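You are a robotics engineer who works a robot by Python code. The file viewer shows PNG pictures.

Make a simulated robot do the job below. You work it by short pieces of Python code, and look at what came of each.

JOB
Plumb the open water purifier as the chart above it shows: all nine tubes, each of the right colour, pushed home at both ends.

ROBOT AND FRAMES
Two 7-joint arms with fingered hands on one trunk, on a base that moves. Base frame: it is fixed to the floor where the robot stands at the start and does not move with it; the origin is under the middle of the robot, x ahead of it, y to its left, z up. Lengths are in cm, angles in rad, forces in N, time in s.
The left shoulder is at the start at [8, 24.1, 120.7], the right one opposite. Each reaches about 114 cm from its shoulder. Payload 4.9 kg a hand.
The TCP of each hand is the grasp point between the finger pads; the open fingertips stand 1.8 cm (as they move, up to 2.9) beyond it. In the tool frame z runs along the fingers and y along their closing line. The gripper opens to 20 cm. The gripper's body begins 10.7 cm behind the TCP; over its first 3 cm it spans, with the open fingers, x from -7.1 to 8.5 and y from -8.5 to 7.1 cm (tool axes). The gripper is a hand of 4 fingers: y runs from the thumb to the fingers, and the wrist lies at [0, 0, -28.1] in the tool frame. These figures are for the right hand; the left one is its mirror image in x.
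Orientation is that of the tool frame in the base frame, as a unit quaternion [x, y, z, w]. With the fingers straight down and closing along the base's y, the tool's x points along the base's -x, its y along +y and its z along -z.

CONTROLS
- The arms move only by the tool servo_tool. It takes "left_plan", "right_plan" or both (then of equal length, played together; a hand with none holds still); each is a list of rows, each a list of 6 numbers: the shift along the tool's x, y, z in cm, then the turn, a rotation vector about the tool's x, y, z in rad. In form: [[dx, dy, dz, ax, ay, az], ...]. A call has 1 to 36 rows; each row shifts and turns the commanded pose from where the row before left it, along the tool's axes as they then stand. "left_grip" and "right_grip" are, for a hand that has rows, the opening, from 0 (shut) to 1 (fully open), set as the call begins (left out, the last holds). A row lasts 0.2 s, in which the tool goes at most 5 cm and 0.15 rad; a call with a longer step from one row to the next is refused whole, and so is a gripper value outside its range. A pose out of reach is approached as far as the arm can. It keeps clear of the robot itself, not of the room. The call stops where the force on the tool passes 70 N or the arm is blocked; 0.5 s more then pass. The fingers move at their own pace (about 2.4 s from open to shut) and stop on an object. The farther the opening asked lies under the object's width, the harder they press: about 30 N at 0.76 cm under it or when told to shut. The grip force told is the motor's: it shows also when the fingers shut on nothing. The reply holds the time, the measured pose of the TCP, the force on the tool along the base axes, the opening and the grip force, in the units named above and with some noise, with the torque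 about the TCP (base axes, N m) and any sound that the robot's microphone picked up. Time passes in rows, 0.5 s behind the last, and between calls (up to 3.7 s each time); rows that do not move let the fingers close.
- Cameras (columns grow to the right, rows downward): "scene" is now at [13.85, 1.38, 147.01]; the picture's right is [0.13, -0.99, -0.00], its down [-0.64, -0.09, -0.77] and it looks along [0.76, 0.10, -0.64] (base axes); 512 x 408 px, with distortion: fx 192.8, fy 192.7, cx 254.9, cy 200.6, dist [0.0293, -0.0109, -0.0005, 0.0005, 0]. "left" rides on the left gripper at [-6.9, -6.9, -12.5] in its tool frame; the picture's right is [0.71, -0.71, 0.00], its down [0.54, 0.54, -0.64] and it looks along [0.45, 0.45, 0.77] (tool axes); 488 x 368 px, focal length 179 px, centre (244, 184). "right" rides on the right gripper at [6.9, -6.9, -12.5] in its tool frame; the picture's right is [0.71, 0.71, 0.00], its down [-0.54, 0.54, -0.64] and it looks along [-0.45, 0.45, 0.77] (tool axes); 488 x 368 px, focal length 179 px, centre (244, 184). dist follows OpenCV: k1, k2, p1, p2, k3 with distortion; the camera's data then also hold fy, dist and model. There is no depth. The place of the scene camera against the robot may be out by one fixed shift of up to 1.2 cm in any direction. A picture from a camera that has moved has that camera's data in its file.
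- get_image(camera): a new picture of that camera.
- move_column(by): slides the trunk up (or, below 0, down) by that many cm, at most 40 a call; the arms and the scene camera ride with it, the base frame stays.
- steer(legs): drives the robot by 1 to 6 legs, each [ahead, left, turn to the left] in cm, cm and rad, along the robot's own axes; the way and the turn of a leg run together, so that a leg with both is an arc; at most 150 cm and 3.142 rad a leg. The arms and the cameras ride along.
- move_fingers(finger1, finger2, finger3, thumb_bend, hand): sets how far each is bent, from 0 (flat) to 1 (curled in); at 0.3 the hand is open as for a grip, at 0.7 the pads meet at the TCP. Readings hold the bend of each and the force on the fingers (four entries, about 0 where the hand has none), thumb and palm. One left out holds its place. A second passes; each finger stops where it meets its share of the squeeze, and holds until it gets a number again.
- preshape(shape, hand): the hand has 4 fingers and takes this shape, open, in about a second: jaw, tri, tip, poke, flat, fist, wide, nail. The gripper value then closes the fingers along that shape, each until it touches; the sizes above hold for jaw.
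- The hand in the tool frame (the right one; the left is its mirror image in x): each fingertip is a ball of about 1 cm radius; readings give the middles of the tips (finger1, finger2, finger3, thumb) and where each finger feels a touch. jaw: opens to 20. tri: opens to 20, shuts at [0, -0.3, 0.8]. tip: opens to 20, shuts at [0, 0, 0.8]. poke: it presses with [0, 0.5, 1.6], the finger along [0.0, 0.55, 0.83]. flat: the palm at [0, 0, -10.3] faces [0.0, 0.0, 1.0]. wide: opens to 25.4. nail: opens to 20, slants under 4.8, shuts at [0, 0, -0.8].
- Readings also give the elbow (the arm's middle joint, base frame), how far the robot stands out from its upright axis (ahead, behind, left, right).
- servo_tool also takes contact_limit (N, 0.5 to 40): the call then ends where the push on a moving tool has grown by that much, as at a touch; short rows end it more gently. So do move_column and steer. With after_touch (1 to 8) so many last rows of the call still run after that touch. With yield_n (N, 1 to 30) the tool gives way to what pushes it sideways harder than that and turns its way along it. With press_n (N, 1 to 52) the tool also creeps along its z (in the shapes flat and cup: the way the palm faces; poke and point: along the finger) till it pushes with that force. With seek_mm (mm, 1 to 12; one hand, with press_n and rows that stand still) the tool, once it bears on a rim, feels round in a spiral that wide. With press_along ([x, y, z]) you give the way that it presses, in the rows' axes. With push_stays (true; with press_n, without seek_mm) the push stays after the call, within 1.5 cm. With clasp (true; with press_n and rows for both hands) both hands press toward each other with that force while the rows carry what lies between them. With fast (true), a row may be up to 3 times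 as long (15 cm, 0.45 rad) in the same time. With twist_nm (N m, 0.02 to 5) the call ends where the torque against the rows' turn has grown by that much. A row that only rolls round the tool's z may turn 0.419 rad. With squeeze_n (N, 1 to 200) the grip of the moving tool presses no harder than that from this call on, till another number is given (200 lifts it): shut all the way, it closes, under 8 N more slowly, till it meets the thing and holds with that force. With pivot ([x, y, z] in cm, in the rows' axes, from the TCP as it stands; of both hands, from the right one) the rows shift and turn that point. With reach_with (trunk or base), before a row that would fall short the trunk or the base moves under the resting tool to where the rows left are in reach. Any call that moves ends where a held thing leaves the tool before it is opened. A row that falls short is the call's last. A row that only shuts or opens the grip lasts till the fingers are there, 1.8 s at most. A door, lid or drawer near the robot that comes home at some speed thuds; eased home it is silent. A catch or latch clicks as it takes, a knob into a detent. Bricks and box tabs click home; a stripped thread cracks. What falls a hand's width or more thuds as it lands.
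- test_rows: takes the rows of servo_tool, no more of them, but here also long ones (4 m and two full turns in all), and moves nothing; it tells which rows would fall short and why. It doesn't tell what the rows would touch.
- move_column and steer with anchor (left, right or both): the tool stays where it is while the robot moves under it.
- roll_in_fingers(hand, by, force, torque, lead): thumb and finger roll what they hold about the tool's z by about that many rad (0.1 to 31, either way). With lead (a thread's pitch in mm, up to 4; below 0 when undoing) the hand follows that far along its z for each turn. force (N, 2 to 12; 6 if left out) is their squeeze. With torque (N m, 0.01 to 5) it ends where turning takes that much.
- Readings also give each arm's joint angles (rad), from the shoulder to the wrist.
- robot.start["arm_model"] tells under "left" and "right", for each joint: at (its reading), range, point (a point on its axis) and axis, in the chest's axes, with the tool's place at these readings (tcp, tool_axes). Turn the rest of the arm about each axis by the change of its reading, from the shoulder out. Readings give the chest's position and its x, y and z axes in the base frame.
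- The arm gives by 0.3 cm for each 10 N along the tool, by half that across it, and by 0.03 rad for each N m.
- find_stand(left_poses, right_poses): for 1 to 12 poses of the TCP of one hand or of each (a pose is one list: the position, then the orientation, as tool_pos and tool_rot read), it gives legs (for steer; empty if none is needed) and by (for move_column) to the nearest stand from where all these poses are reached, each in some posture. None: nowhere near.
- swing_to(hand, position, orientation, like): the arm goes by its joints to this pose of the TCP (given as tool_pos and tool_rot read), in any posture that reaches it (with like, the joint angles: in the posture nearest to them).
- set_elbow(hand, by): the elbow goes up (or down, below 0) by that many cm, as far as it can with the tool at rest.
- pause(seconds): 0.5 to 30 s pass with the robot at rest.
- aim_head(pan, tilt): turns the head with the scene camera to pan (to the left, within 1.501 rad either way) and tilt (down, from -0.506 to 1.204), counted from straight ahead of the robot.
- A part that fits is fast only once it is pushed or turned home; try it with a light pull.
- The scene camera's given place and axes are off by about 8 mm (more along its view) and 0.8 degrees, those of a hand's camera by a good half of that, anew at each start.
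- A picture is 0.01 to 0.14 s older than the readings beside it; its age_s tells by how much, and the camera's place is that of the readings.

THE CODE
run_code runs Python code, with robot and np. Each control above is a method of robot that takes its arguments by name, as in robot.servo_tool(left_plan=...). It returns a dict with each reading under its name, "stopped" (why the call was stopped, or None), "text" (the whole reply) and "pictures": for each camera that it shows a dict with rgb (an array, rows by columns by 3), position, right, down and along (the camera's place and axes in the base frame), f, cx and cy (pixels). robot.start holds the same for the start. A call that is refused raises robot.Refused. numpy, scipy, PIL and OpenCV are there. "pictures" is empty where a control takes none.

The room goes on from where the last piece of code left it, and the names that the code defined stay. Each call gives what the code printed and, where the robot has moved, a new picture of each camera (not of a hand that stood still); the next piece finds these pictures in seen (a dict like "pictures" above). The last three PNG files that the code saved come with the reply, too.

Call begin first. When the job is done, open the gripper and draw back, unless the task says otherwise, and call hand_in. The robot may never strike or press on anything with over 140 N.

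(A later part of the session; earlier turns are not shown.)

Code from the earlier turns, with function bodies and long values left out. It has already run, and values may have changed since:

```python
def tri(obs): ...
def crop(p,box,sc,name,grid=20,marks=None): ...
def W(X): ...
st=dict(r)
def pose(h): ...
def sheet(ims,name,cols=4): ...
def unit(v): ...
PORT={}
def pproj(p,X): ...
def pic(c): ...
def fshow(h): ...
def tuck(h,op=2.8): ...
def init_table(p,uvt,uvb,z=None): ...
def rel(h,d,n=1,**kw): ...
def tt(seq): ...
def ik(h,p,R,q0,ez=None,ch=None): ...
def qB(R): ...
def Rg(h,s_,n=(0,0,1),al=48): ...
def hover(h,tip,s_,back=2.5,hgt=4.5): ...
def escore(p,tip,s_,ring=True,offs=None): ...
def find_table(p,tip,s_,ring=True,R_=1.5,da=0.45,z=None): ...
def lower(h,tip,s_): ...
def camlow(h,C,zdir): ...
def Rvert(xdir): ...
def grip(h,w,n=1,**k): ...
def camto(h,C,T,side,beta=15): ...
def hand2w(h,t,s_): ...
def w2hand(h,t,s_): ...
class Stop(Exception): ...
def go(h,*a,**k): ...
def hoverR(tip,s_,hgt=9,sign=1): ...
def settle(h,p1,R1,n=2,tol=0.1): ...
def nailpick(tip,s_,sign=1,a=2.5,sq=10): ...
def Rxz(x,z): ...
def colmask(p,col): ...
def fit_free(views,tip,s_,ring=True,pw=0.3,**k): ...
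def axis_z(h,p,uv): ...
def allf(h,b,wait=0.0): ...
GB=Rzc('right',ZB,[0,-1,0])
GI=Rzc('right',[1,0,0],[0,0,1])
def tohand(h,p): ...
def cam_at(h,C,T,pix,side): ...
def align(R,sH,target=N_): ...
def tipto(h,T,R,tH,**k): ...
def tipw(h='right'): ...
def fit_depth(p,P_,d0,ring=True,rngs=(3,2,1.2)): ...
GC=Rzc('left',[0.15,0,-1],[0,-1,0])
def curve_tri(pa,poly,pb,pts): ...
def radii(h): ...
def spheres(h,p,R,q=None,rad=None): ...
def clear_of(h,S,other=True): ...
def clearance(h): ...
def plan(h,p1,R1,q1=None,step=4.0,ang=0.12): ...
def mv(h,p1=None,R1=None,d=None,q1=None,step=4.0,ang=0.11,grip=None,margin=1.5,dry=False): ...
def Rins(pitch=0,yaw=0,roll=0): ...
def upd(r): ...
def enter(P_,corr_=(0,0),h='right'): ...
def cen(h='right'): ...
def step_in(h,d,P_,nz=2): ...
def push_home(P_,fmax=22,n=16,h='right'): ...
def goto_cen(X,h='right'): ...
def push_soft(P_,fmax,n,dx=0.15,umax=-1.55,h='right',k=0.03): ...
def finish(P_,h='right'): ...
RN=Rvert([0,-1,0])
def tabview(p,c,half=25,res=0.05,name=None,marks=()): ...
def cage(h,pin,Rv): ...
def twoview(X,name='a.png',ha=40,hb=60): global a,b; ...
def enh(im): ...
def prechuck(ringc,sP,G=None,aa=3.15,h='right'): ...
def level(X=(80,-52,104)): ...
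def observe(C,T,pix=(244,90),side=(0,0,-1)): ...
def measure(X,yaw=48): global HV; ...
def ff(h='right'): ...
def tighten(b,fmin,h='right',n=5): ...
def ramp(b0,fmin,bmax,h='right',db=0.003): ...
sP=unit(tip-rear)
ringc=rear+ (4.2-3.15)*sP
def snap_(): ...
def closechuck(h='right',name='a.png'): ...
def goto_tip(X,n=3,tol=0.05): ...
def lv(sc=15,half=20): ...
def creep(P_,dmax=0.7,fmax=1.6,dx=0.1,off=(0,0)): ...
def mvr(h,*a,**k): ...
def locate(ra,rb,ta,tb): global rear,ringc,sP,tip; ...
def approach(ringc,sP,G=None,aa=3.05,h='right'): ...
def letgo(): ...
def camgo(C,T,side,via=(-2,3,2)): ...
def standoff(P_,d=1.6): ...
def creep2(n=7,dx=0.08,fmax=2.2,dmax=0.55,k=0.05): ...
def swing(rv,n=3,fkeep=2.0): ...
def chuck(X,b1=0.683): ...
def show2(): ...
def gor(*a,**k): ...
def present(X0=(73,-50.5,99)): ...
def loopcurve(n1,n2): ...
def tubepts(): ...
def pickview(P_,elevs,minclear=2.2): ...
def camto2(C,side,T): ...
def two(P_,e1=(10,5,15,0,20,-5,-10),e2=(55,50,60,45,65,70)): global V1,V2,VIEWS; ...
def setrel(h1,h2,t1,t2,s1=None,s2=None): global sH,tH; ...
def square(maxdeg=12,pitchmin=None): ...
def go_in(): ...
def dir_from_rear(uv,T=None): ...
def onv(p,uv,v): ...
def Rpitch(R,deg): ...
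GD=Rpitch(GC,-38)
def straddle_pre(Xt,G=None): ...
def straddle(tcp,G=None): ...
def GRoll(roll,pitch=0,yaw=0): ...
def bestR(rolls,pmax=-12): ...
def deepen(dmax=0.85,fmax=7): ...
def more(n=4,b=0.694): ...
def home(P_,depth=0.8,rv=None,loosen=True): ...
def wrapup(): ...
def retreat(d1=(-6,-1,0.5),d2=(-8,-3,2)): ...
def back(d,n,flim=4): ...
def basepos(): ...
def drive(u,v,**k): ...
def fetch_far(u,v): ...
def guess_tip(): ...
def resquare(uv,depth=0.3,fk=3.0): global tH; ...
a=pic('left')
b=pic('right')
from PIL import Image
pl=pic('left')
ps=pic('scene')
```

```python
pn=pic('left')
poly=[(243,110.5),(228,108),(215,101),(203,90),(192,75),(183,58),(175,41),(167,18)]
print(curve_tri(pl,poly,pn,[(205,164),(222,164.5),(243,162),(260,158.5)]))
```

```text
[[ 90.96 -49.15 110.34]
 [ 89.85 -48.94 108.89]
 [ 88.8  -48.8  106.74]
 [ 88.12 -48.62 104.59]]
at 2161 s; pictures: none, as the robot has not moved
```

```python
tcp=np.array([88.8,-48.8,106.7])+GD[:,2]*1.6
mvr('left',tcp-GD[:,2]*6.5,GD,step=1)
i0=straddle(tcp)
mvr('left',[85,-49,109],Rpitch(GC,-25),step=1); upd(robot.pause(seconds=0.5)); print(W(st.get('left_mean force',st['left_wrist_force'])))
mvr('left',[81,-50,111],GC,step=1); upd(robot.pause(seconds=1.0)); print(W(st.get('left_mean force',st['left_wrist_force'])))
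sheet([i0,crop(pic('left'),(150,90,340,260),3,None,grid=20),crop(pic('right'),(130,150,320,320),3,None,grid=20)],'a.png',3)
```

```text
[0.68, 0.69, 0.68, 0.69] [[-1.29, -0.03, 0.88], [-0.04, 1.29, 0.86], [1.33, -0.03, 0.98], [-0.01, -1.34, 0.83]] [0.0, 0.1, 0.2, 0.1, 0.0, 0.1] 0.32 {}
[ 1.34 -0.4   0.38]
[2.46 0.28 0.01]
at 2175 s; pictures: scene, left, a.png
```

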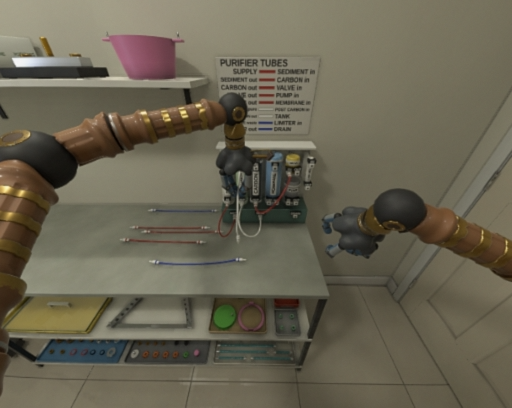

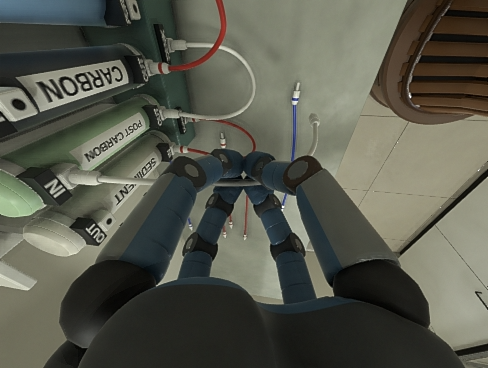

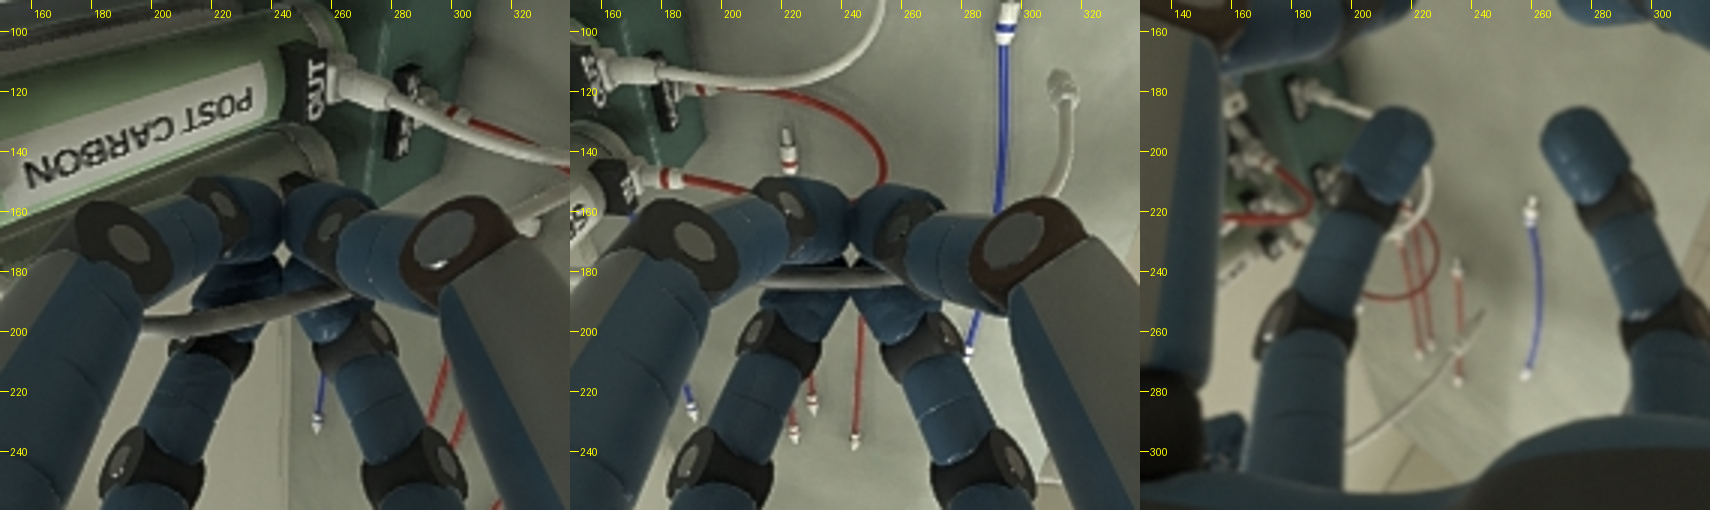

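```python
mvr('left',[82,-50,111],GC,step=1); upd(robot.pause(seconds=0.5)); print(W(st.get('left_mean force',st['left_wrist_force'])))
pl=pic('left'); pr=pic('right'); X,e=tri([(pl,314,119),(pr,236,265)]); print(X,e)
mvr('right',[60,-62,98],GB,grip=12); mvr('right',[X[0]-8,X[1]-1.5,X[2]+0.5],GB); upd(robot.pause(seconds=1.5))
twoview(X,ha=25,hb=35)
```

```text
[ 0.01  0.09 -0.17]
[ 72.92 -50.2   95.96] [array([4.1, 2.5]), array([-1.5, -2.6])]
at 2183 s; pictures: scene, right, left, a.png
```

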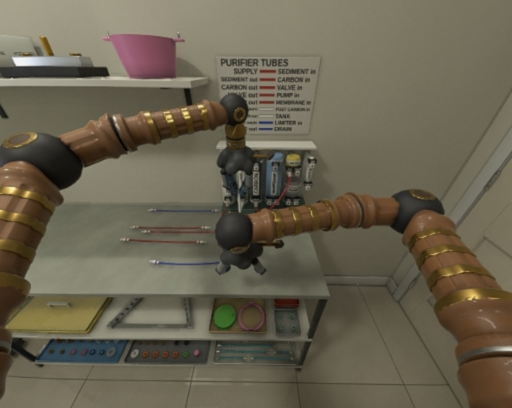

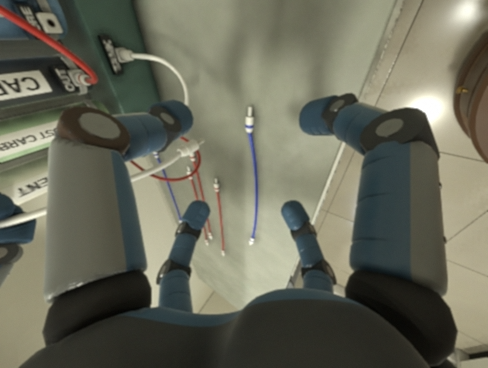

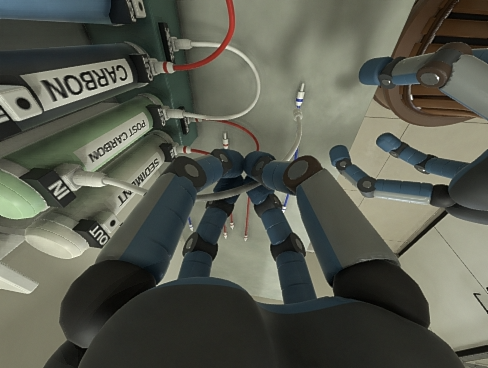

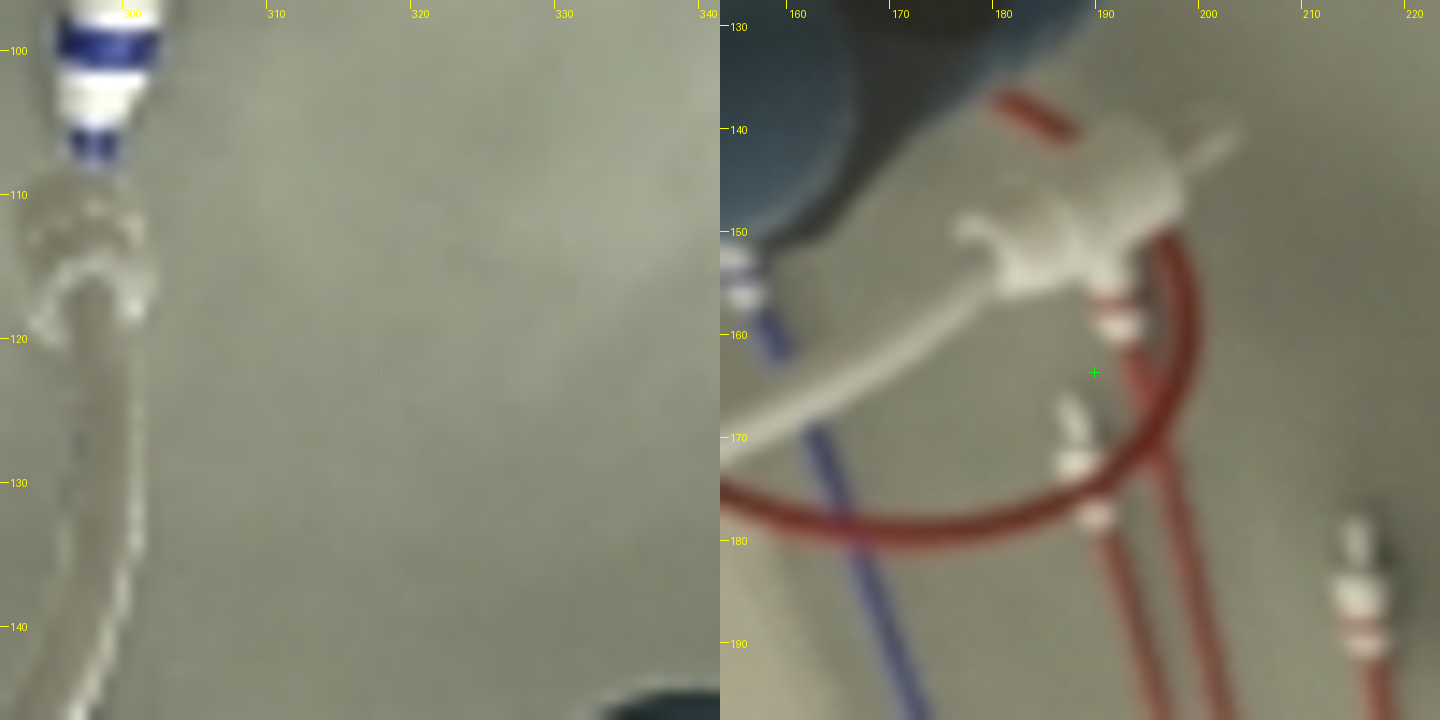

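```python
locate((297.6,117.3),(179.3,152.3),(297.2,110),(202.5,139.8))
```

```text
[ 75.82 -50.34  94.92] [array([0.1, 0.4]), array([-0.1, -0.4])] [ 75.59 -50.3   90.94] [array([-0.1, -0.4]), array([0.1, 0.4])] 3.984589626370518
[-0.06  0.01 -1.  ] [ 75.76 -50.33  93.87]
at 2183 s; pictures: b.png
```

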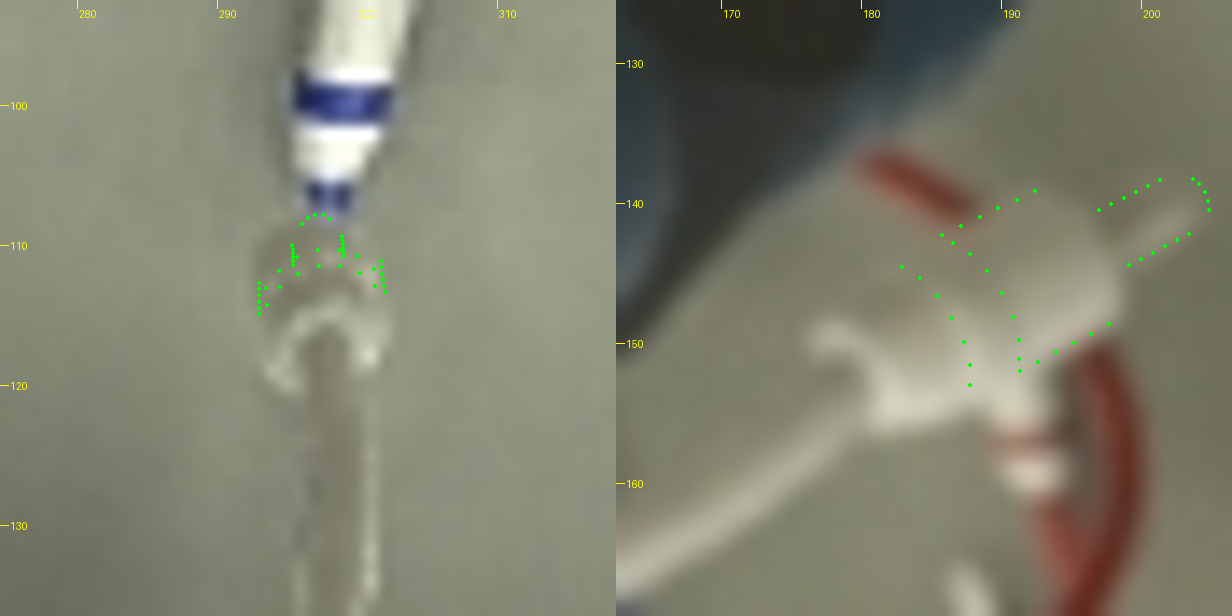

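```python
tg=ringc-GB@np.array([0,0,0.85]); cl=clear_of('right',spheres('right',tg,GB)); print(cl)
if min(cl.values())>0.8: approach(ringc,sP,aa=3.2)
```

```text
{'table': np.float64(10.043365245495426), 'shelf': np.float64(36.259443805743395), 'pur': np.float64(16.67266606278473), 'wall': np.float64(33.972666062784725), 'hand': np.float64(6.322711000956236)}
[ 75.82 -50.24  93.95]
at 2189 s; pictures: scene, right, a.png
```

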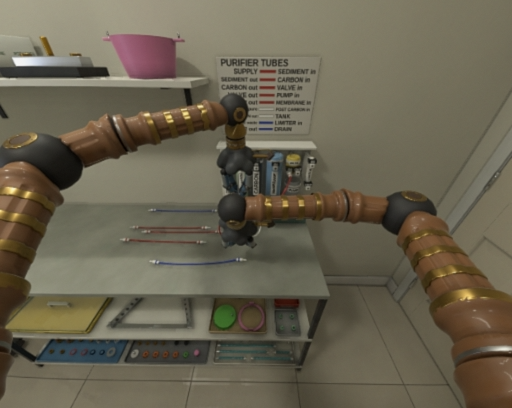

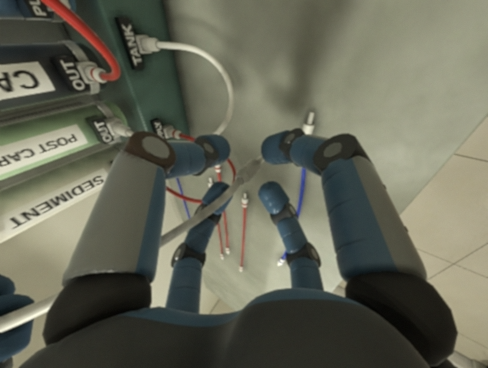

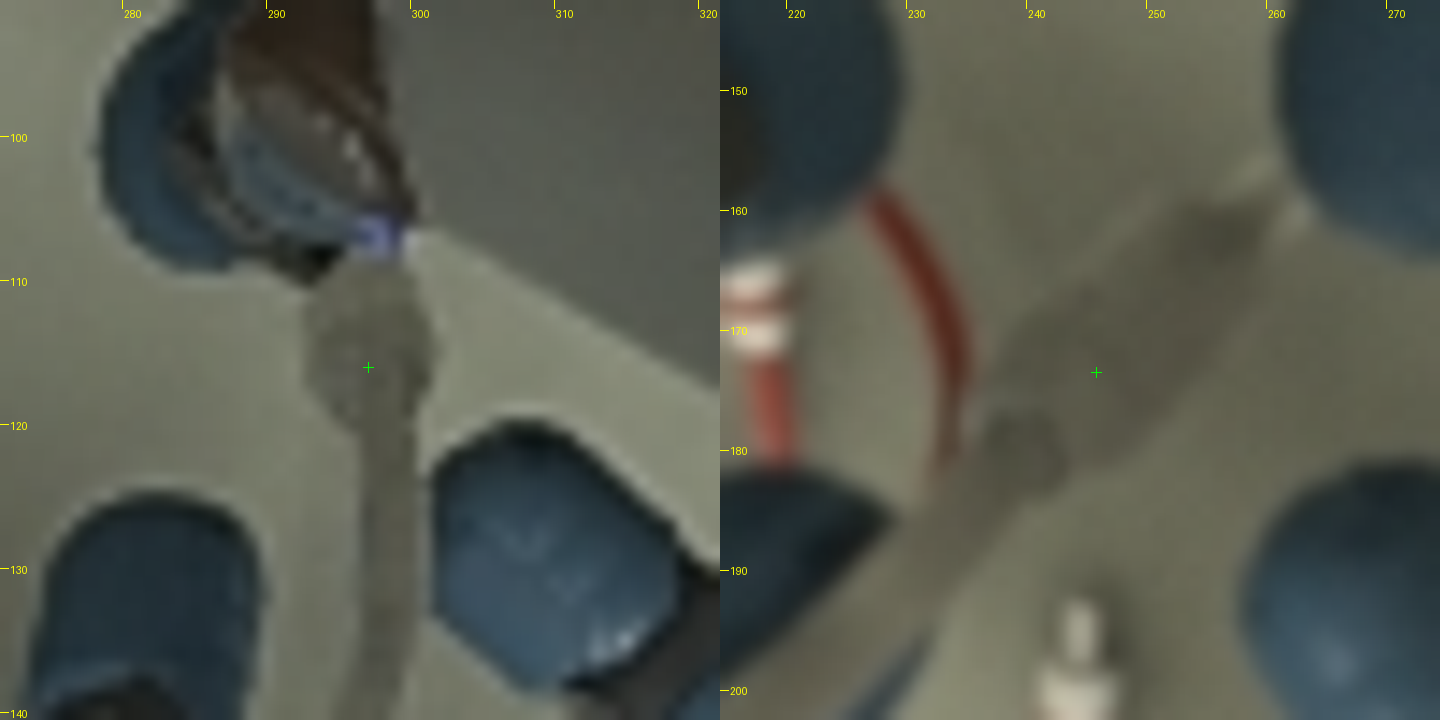

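```python
rear,e=tri([(a,297.7,117.4),(b,238.6,181.2)]); print(rear,e,cen(),rear+1.05*sP-cen())
chuck(rear+1.05*sP)
```

```text
[ 75.8  -50.37  95.23] [array([0.4, 0.7]), array([-0.4, -1.3])] [ 75.82 -50.24  93.95] [-0.08 -0.13  0.24]
[2.9 3.1 3.3 2.8] [1.33 1.4  1.46 1.49] [[0.71, -0.01, 0.98], [-0.02, 0.73, 0.98], [-0.65, -0.01, 0.81], [0.01, -0.7, 0.85]]
[2.9 3.2 3.4 2.8] [1.33 1.4  1.46 1.49] [[0.7, 0.01, 0.95], [0.04, 0.76, 1.04], [-0.63, 0.03, 0.79], [-0.01, -0.68, 0.79]]
at 2197 s; pictures: scene, right, a.png
```

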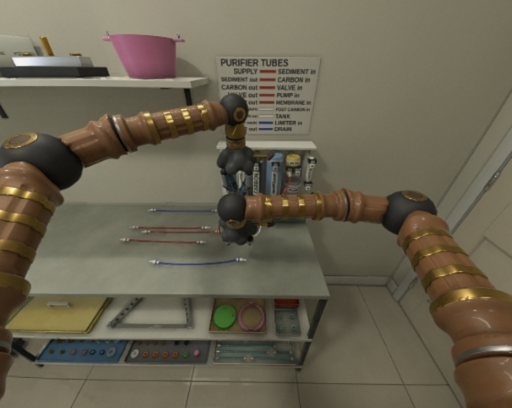

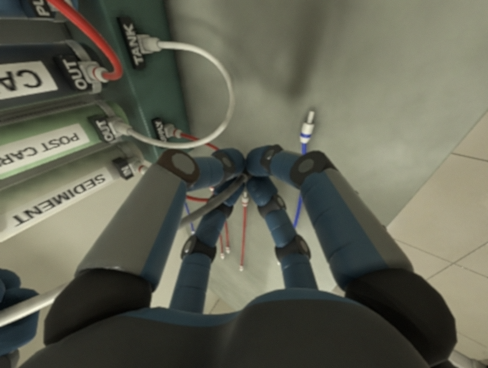

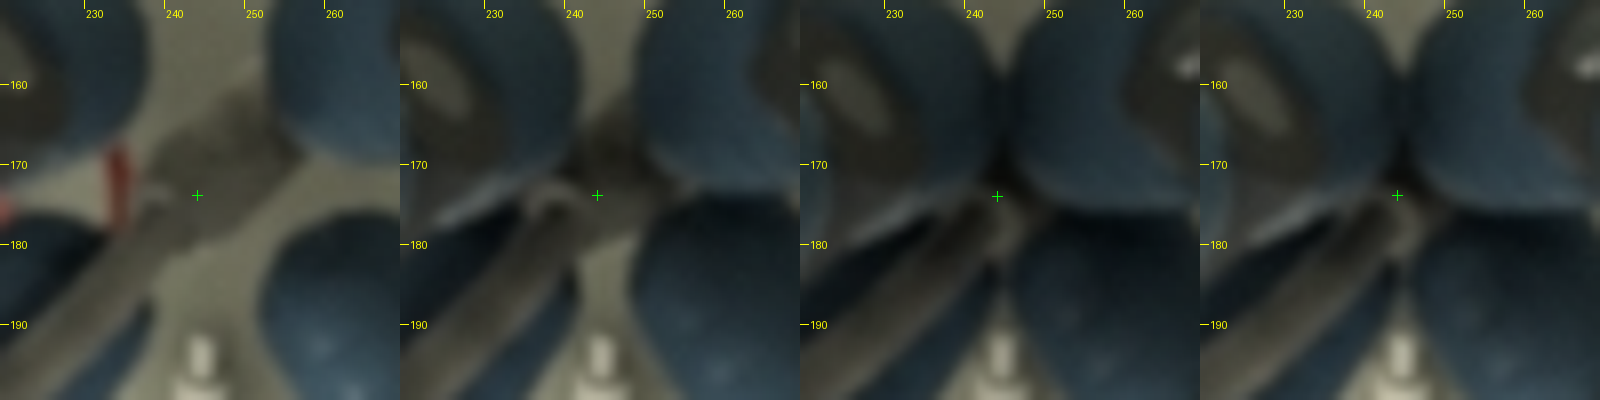

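```python
mvr('left',[81,-50,109],GC,step=1); grip('left',6,4); mvr('left',d=[0,0,7],step=1.5); fshow('right')
mvr('left',[76,-36,118],RN,step=2); grip('left',1.0,4); fshow('right')
P_=np.array(PORT['m_pure']); tH=np.array([1.2,1.0,4.1]); sH=unit(tH-np.array([0,0,.85]))
TP=tubepts(); print(TP.shape); print(TP[::6].round(1)[-14:])
for roll in (0,15,30,45,60):
    R=bestR([roll])[0]; pT=P_-R@tH
    S=spheres('right',pT,R); print(roll,{k:round(float(v),1) for k,v in clear_of('right',S).items()})
    cam=pT+R@np.array([6.9,-6.9,-12.5]); print(' cam',cam,np.linalg.norm(TP-cam,axis=1).min(),[round(np.linalg.norm(TP-(pT+R@[0,0,z]),axis=1).min(),1) for z in (0,-4,-8,-12,-16)])
```

```text
STOPPED: stopped in row 3 (left hand): the held thing left the tool; the commanded pose is now the measured one
[0.68, 0.68, 0.68, 0.67] [[1.33, -0.01, 0.83], [0.01, 1.4, 0.79], [-1.46, 0.05, 0.8], [0.02, -1.49, 0.84]] [3.0, 3.2, 3.4, 0.1, 2.6, 0.0] 0.55 {'right_touch': [[0.7, 0.05, 1.03], [-0.07, 0.66, 0.97], [-0.76, 0.02, 0.81], [-0.05, -0.74, 0.83]]}
[0.68, 0.68, 0.68, 0.67] [[1.33, -0.01, 0.83], [0.01, 1.4, 0.79], [-1.46, 0.05, 0.8], [0.02, -1.49, 0.84]] [3.0, 3.2, 3.4, 0.0, 2.6, 0.0] 0.55 {'right_touch': [[0.71, 0.0, 0.94], [0.07, 0.75, 1.02], [-0.76, -0.05, 0.84], [-0.07, -0.65, 0.83]]}
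(114, 3)
[[ 95.  -45.7  85.8]
 [ 96.9 -42.5  94. ]
 [ 88.4 -50.   92.2]
 [ 82.5 -52.   89. ]
 [ 81.3 -54.8  86.3]
 [ 84.8 -57.4  84.8]
 [ 93.2 -58.7  85.4]
 [ 95.  -58.7  85.8]
 [ 92.5 -70.9 109.5]
 [ 87.2 -68.4 105.5]
 [ 85.2 -64.1 100.4]
 [ 86.6 -59.7  95.9]
 [ 91.4 -56.8  93.7]
 [ 96.8 -71.1 110.2]]
0 2.5 [ 0.9   0.43 -0.04] [1. 0. 0.]
0 {'table': 8.5, 'shelf': 44.8, 'pur': 1.9, 'wall': 19.2, 'hand': 29.3}
 cam [ 82.53 -68.41 104.36] 3.9017249792384923 [np.float64(6.7), np.float64(6.2), np.float64(6.0), np.float64(7.6), np.float64(10.3)]
15 -4.7 [0.9  0.43 0.08] [1. 0. 0.]
15 {'table': 6.5, 'shelf': 45.5, 'pur': 1.9, 'wall': 19.2, 'hand': 30.7}
 cam [ 82.53 -71.13 102.34] 5.6489572977170575 [np.float64(6.7), np.float64(6.5), np.float64(6.7), np.float64(8.6), np.float64(11.5)]
30 -11.4 [0.9  0.39 0.2 ] [ 1. -0.  0.]
30 {'table': 3.1, 'shelf': 46.4, 'pur': 1.9, 'wall': 19.2, 'hand': 31.9}
 cam [ 82.53 -73.13  99.68] 8.19850637341179 [np.float64(6.7), np.float64(6.6), np.float64(7.2), np.float64(9.3), np.float64(12.3)]
45 -12 [0.92 0.33 0.21] [ 1.    0.   -0.08]
45 {'table': 3.1, 'shelf': 46.5, 'pur': 1.9, 'wall': 19.2, 'hand': 31.7}
 cam [ 82.83 -74.18  98.31] 9.579313762997062 [np.float64(6.7), np.float64(6.2), np.float64(6.6), np.float64(8.8), np.float64(11.9)]
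60 -12 [0.95 0.25 0.21] [ 0.99 -0.   -0.16]
60 {'table': 3.4, 'shelf': 47.0, 'pur': 1.9, 'wall': 19.2, 'hand': 30.2}
 cam [ 82.74 -74.57  96.6 ] 10.837957895597704 [np.float64(6.6), np.float64(5.7), np.float64(6.0), np.float64(8.1), np.float64(11.2)]
at 2211 s; pictures: scene, left
```

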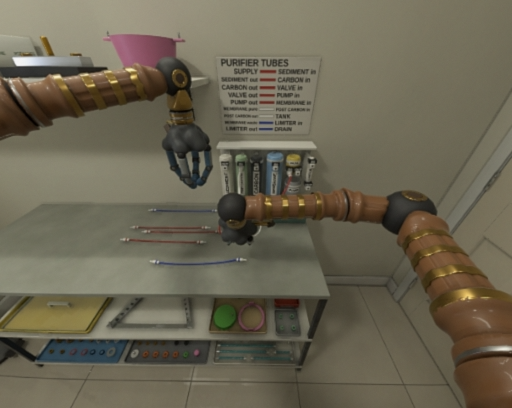

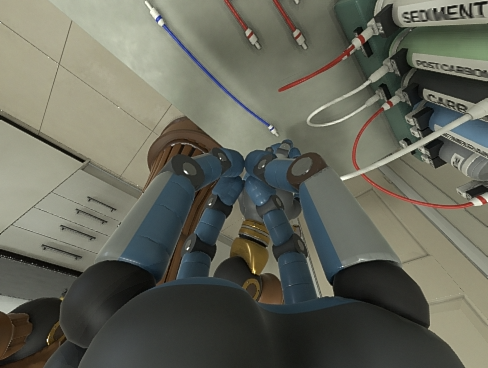

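```python
def via(c,R,**k):
    mvr('right',np.array(c,float)-R@np.array([0,0,0.85]),R,step=1.2,ang=0.08,**k); upd(robot.pause(seconds=0.5))
    F=W(st.get('right_mean force',st['right_wrist_force'])); print(cen(),F,ff(),radii('right'))
    if np.linalg.norm(F)>2.5 or ff().mean()<1.2: raise Stop('check')
    return crop(pic('right'),(100,30,390,270),1.7,None,grid=40)
ims=[via((80,-56,97),GRoll(85,35,0))]
ims.append(via((82,-62,94.5),GRoll(70,15,8)))
ims.append(via((86,-63,93.5),GRoll(45,0,17)))
sheet(ims,'a.png',3); snap_().save('b.png')
```

```text
[ 80.03 -56.13  96.98] [-0.19  0.19 -0.3 ] [2.9 3.2 3.3 2.7] [1.33 1.4  1.46 1.49]
[ 82.03 -61.93  94.49] [-0.09 -0.03 -0.02] [2.8 3.2 3.3 2.7] [1.33 1.4  1.46 1.49]
[ 85.89 -63.08  93.61] [0.01 0.24 0.08] [2.8 3.2 3.  2.6] [1.33 1.4  1.46 1.49]
at 2218 s; pictures: scene, right, a.png, b.png
```

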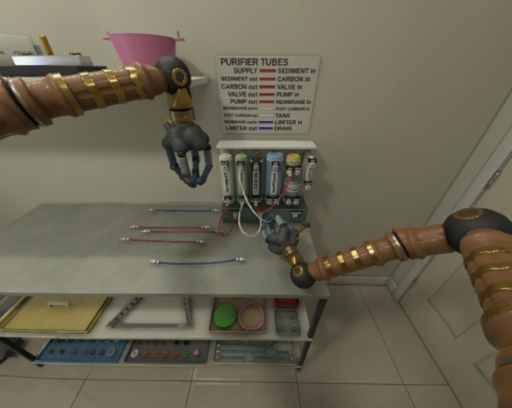

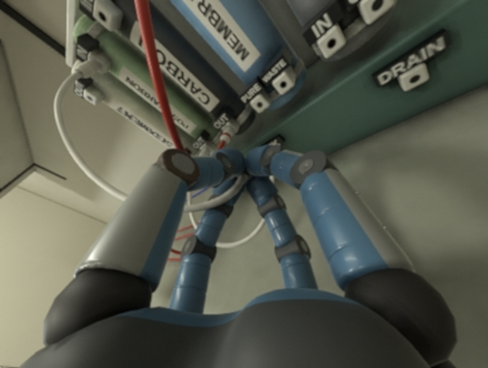

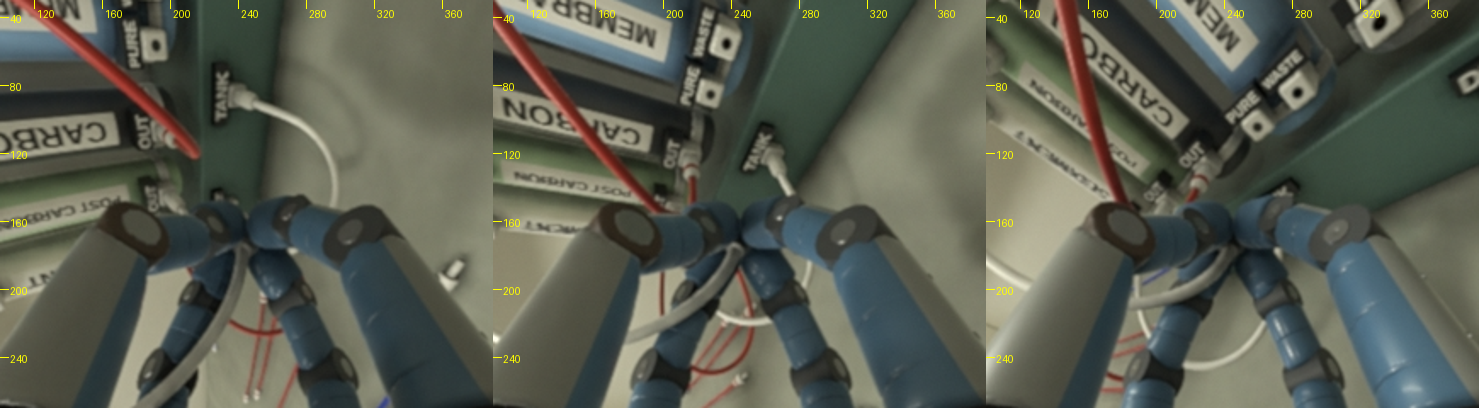

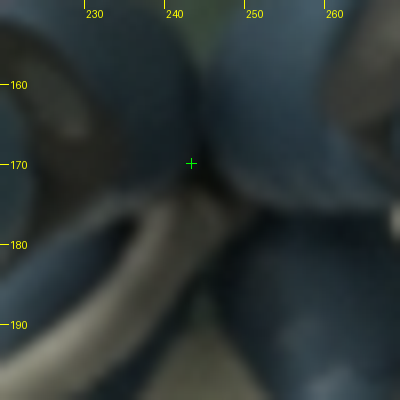

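```python
tH=np.array([0.8,0.7,4.35]); sH=unit(tH-np.array([0,0,.85])); GA_=bestR([30])[0]
via(P_+[-2.2,0,0]-GA_@(tH-np.array([0,0,.85])),GA_,margin=0.3); print(tipw()-P_)
two(P_,e1=(20,25,15,10,30),e2=(65,70,60,75,55,80))
```

```text
30 -7.6 [0.96 0.26 0.13] [ 1. -0.  0.]
[ 92.11 -62.89  93.86] [-0.29  0.25 -0.04] [2.6 3.1 3.1 2.7] [1.33 1.4  1.46 1.49]
[-2.02 -0.03 -0.17]
view (25, 24, 26, 0.4, np.float64(2.8)) [ 90.34 -56.86 103.92]
view (65, 20, 26, 0.8, np.float64(5.9)) [ 89.33 -63.75 105.  ]
[0.68, 0.68, 0.68, 0.67] [[1.33, -0.01, 0.83], [0.01, 1.4, 0.79], [-1.46, 0.05, 0.8], [-0.05, -1.49, 0.74]] [2.7, 3.3, 3.2, 0.0, 2.6, 0.1] 0.54 {'right_touch': [[0.68, -0.01, 1.0], [0.08, 0.75, 0.87], [-0.7, -0.05, 0.83], [-0.05, -0.67, 0.77]]}
at 2226 s; pictures: scene, right, left, a.png
```

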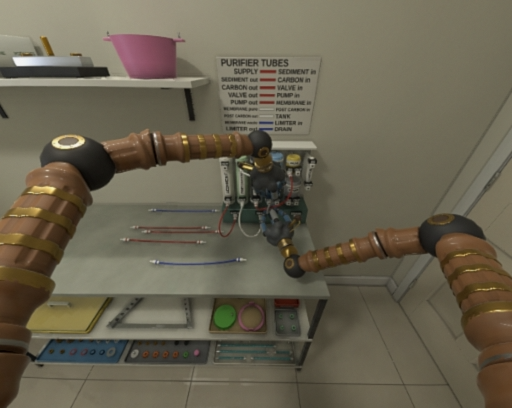

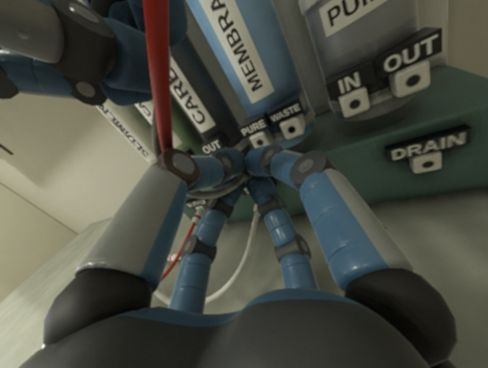

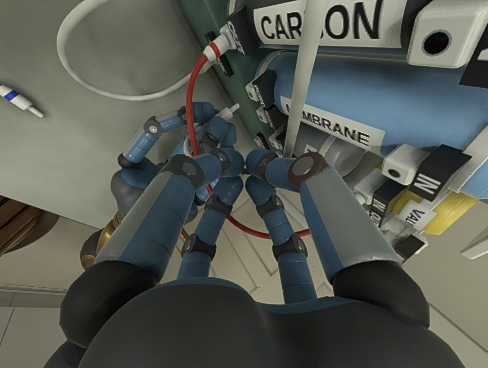

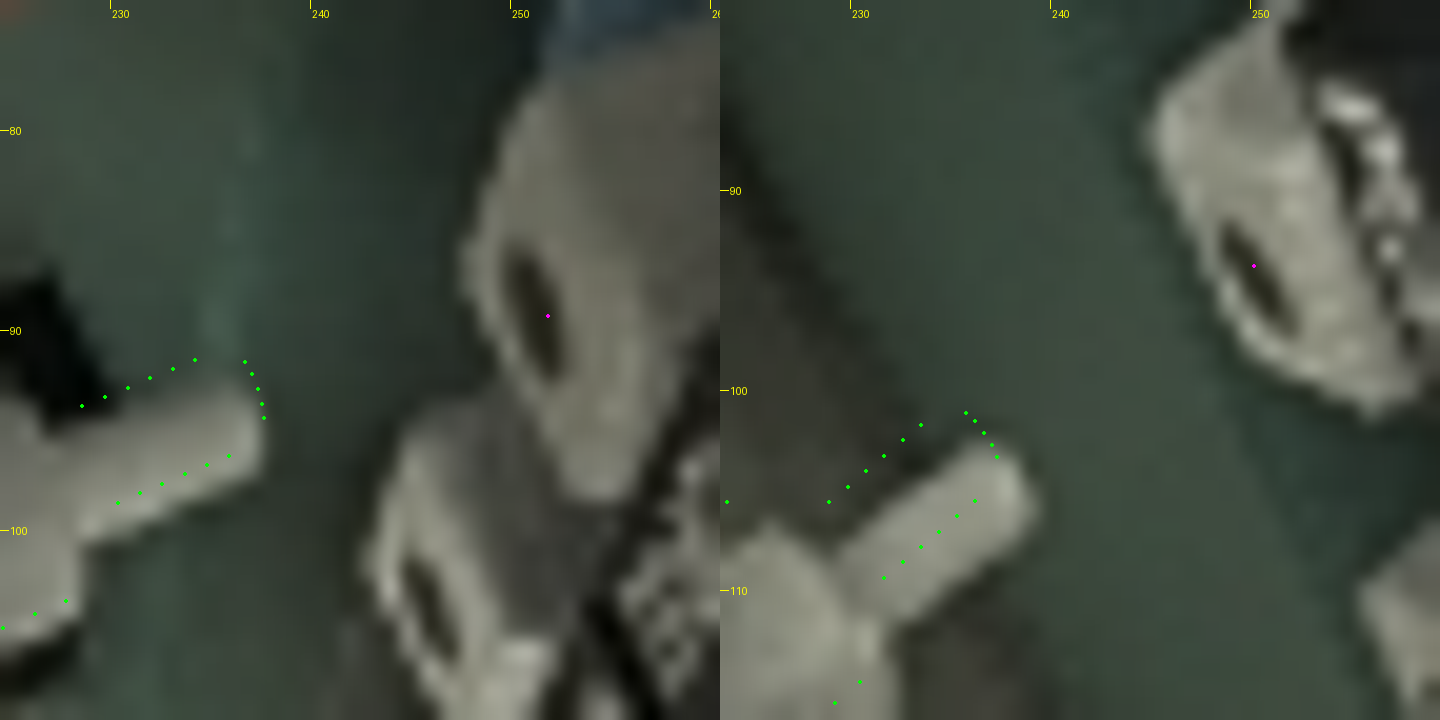

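```python
setrel((251.25,89.25),(250.4,94.5),(236.7,94.8),(237.9,104.7),(226.8,98.2),(229.3,110.6))
print(W(st.get('left_mean force',st['left_wrist_force'])))
square(pitchmin=-0.05); go_in()
```

```text
hole [ 0.01 -0.16 -0.11] [array([ 0.1, -0.1]), array([-0.1,  0.1])] tip-hole [-2.16  0.   -0.06] [array([ 0., -0.]), array([-0.,  0.])] model [-2.19  0.23 -0.17]
dir [ 1.   -0.09  0.02] [array([ 0.1, -0. ]), array([-0. ,  0.1])] by centre [ 1.   -0.06  0.03]
[1.05 0.64 4.33] [0.3  0.18 0.94] [ 1.   -0.07  0.02]
[ 1.76 14.01  5.69]
tip [-0.62 -0.04 -0.01]
[-0.62 -0.04 -0.01] [-0.43  0.18 -0.35] [2.7 3.2 3.1 2.5]
[-0.25 -0.16 -0.01] [ 0.14 -0.19 -0.24] [2.7 3.3 3.2 2.7]
[-0.21  0.06  0.1 ] [ 0.24 -0.37 -0.09] [2.7 3.3 3.3 2.5]
[-0.21  0.06  0.1 ] [ 0.02 -0.47 -0.13] [2.7 3.4 3.3 2.6]
[-0.14 -0.01 -0.03] [-0.35 -0.67 -0.15] [2.7 3.2 3.1 2.6]
[-0.   -0.05  0.  ] [-0.06 -0.36  0.02] [2.8 3.4 3.2 2.6]
[0.14 0.04 0.01] [-0.15 -0.23 -0.02] [2.9 3.4 3.1 2.6]
[0.31 0.01 0.  ] [-0.37 -0.16 -0.1 ] [2.7 3.1 3.2 2.9]
[ 0.17 -0.16 -0.05] [-1.   -0.54  0.13] [3.  3.  3.1 3. ]
[ 0.44 -0.11  0.06] [-1.4   0.02  0.26] [2.8 3.1 3.3 3.2]
[ 0.49 -0.08  0.05] [-2.25 -0.21  0.03] [3.1 3.2 3.3 3.3]
at 2242 s; pictures: scene, right, left, a.png
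```

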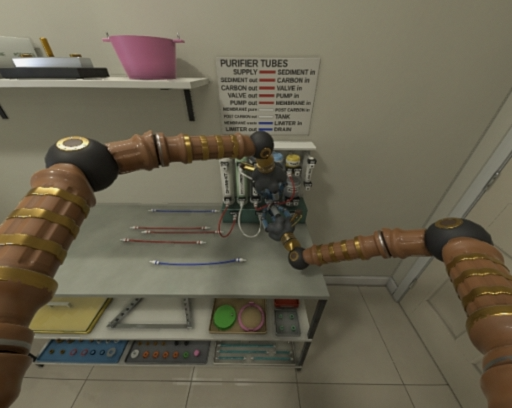

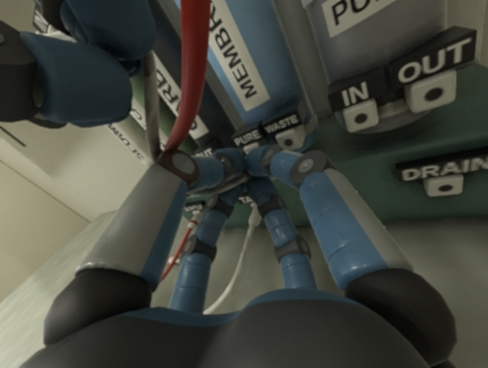

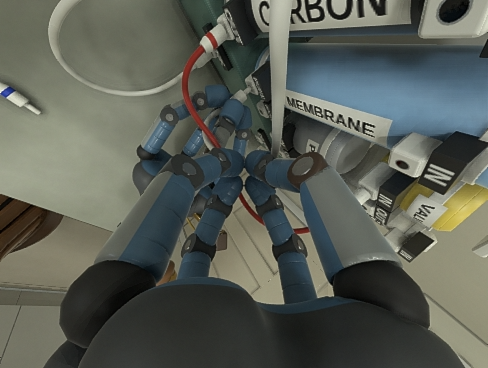

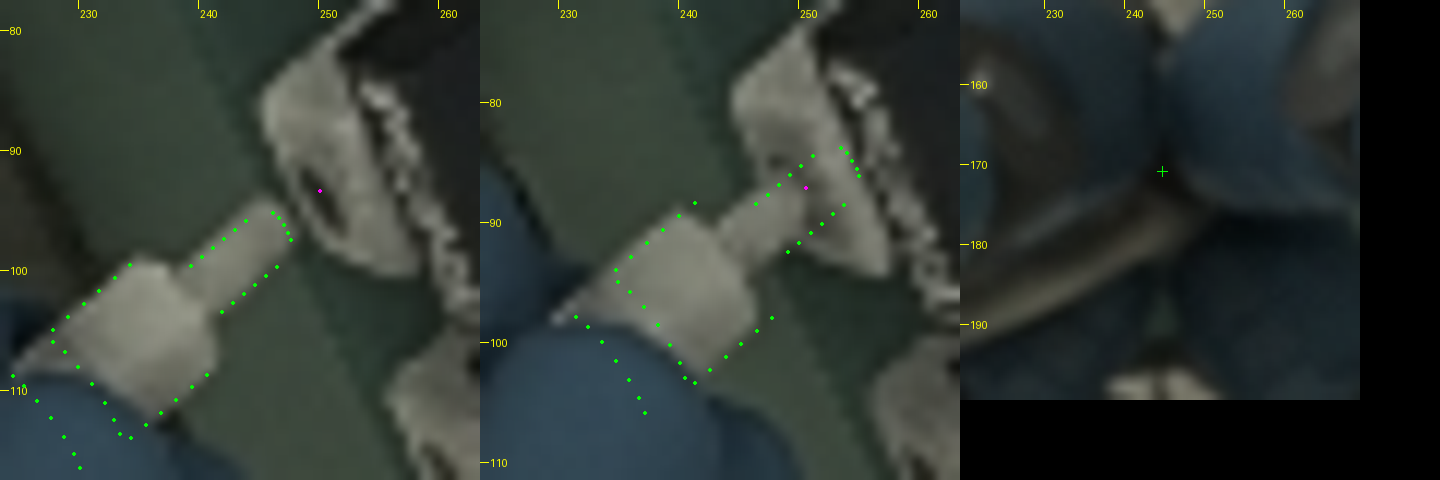

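```python
r=upd(robot.pause(seconds=0.5)); print(W(st['left_mean force']),W(st['right_mean force']),st['left_finger forces'],st.get('left_touch'),pose('left')[0]); print(r['text'][:1500])
crop(pic('scene'),(200,110,330,260),6,'a.png',grid=20)
Image.fromarray(pic('left')['rgb']).resize((976,736),Image.LANCZOS).save('b.png')
Image.fromarray(pic('right')['rgb']).resize((976,736),Image.LANCZOS).save('c.png')
```

```text
[0.17 1.84 0.48] [-3.24 -0.51 -0.49] [0.0, 0.0, 0.1, 0.1, 0.1, 0.2] None [ 89.26 -63.74 104.91]
t: 2242.3
left_tool_pos: [106.25, -27.22, 104.91]
left_tool_rot: [0.863, -0.44, 0.231, -0.088]
left_wrist_force: [0.2, 2.0, 1.7]
left_mean force: [-0.51, 1.78, 0.48]
left_moment: [0.04, -0.04, 0.06]
left_grip_width: 1.0
left_finger_force: 0.0
left_shape: jaw
left_bend: [0.68, 0.68, 0.68, 0.68]
left_finger forces: [0.0, 0.0, 0.1, 0.1, 0.1, 0.2]
left_fingertips: [[-1.42, 0.01, 0.78], [0.0, 1.44, 0.77], [1.43, -0.06, 0.83], [0.04, -1.5, 0.79]]
left_joint angles: [0.309, 1.838, -1.686, 1.464, -1.628, 1.098, 1.478]
left_elbow: [59.45, -0.7, 132.21]
right_tool_pos: [110.21, -25.2, 93.82]
right_tool_rot: [0.634, -0.201, 0.396, -0.633]
right_wrist_force: [-1.7, -1.7, -0.7]
right_mean force: [-2.84, -1.65, -0.49]
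right_moment: [0.04, -0.03, 0.04]
right_grip_width: 0.52
right_finger_force: 6.0
right_shape: fingers
right_bend: [0.69, 0.68, 0.68, 0.67]
right_finger forces: [3.1, 3.2, 3.4, 0.0, 3.4, 0.0]
right_fingertips: [[1.33, -0.01, 0.83], [0.01, 1.4, 0.79], [-1.46, 0.05, 0.8], [-0.05, -1.49, 0.74]]
right_touch: [[0.67, 0.0, 1.07], [0.01, 0.68, 0.88], [-0.71, -0.01, 0.82], [0.0, -0.71, 0.8]]
right_joint angles: [0.604, 1.511, -2.217, 1.733, -0.742, -1.108, -1.028]
right_elbow: [84.76, -76.37, 115.88]
trunk travel left (down, up): [-22.5, 61.5]
robot x, y, heading: [24.44, -49.77, 0.373]
stands out: [91.4, 30.0, 41.3, 55.8]
chest position: [25.34, -49.84, 120.84]
chest axes: [[0.9308, 0.3655, -0.0053], [-0.3655, 0.9308, 0.0006], [0.0052, 0.0014, 1.0]]
head pan, tilt: [0.0, 0.6]
at 2242 s; pictures: scene, a.png, b.png, c.png
```

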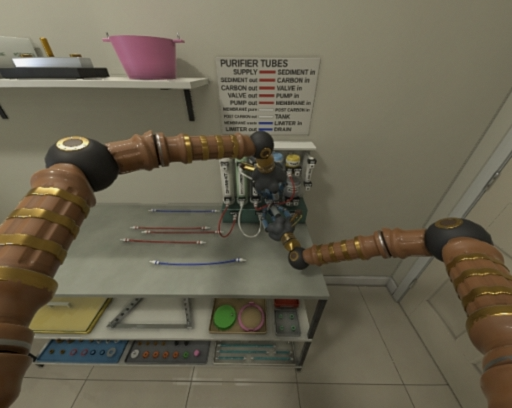

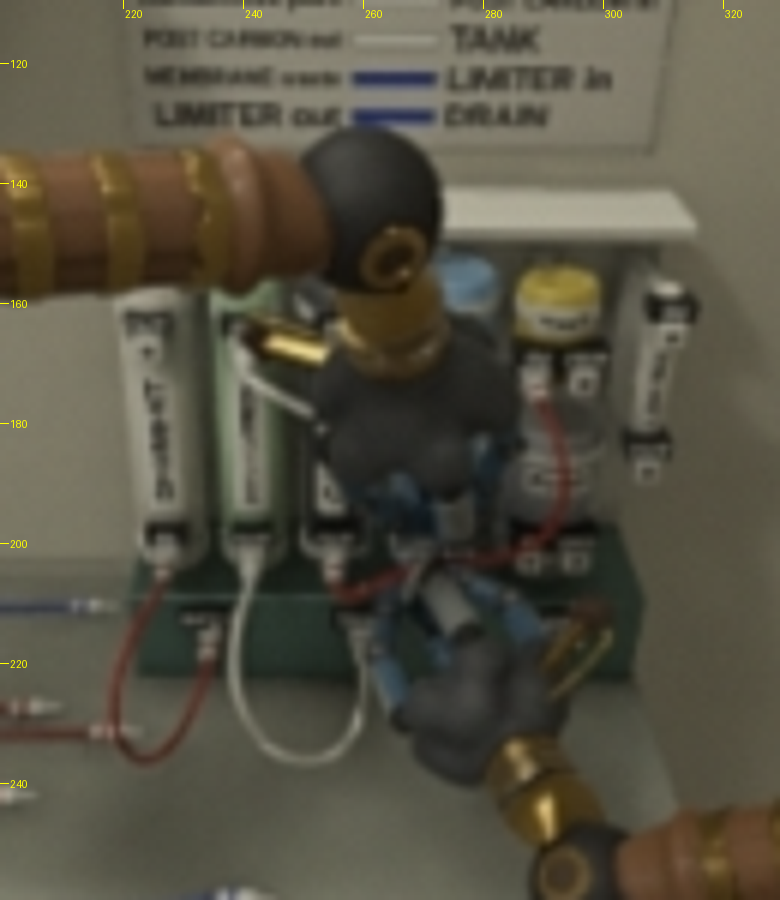

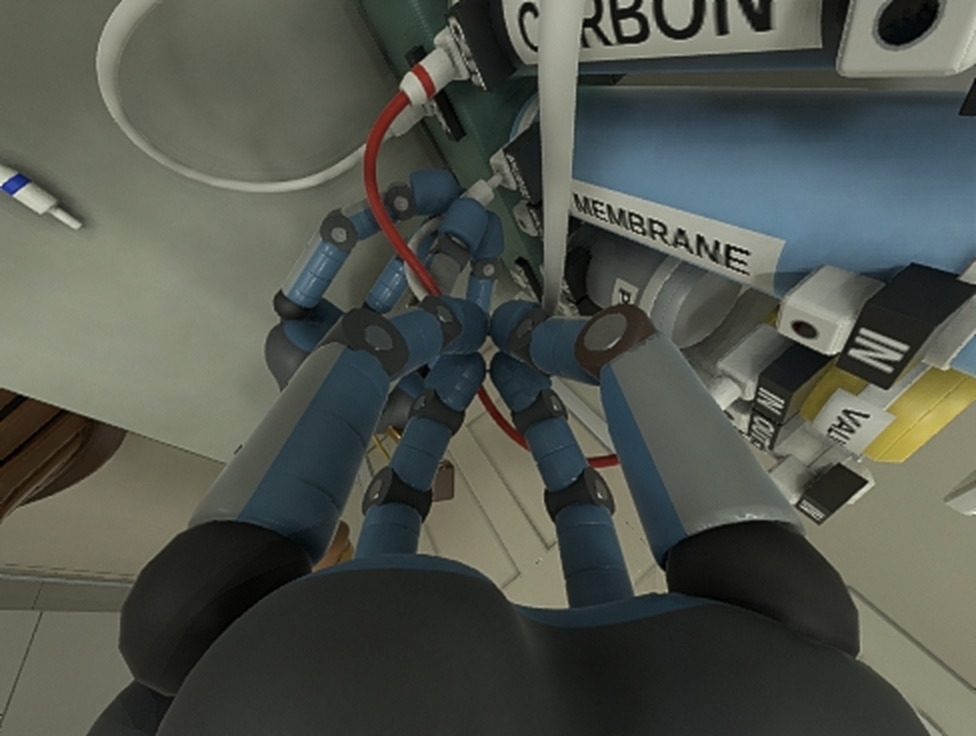

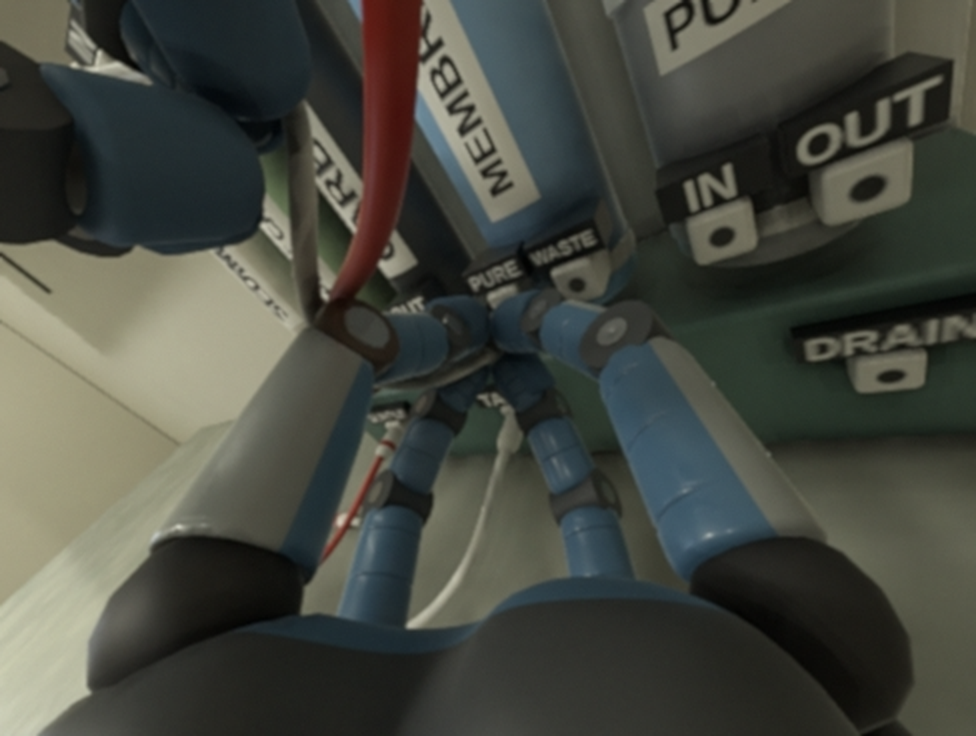

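```python
def lback(d,n,flim=5):
    for i in range(n):
        p,R=pose('left'); row=[float(x) for x in R.T@np.array(d,float)/n/2]+[0,0,0]
        upd(robot.servo_tool(left_plan=[row]*2+[[0]*6]*3)); F=W(st.get('left_mean force',st['left_wrist_force'])); print(pose('left')[0],F)
        if np.linalg.norm(F)>flim: raise Stop('snag')
lback([-2,3,4],3); lback([-2,2,4],2)
upd(robot.pause(seconds=0.5)); print(W(st['right_mean force']),ff())
Image.fromarray(pic('left')['rgb']).resize((976,736),Image.LANCZOS).save('b.png'); lv(sc=14).save('a.png')
```

```text
[ 88.52 -62.64 106.15] [-0.37  0.05 -0.31]
[ 88.08 -61.75 107.49] [-0.06 -0.23 -0.7 ]
[ 87.45 -60.77 108.9 ] [-0.5   0.29  0.22]
[ 86.47 -59.74 110.93] [-0.19  0.09  0.38]
[ 85.34 -58.84 112.86] [-0.03  0.27  0.09]
[-1.27  0.3   0.03] [1.3 0.7 1.7 1.1]
at 2250 s; pictures: scene, left, b.png, a.png
```

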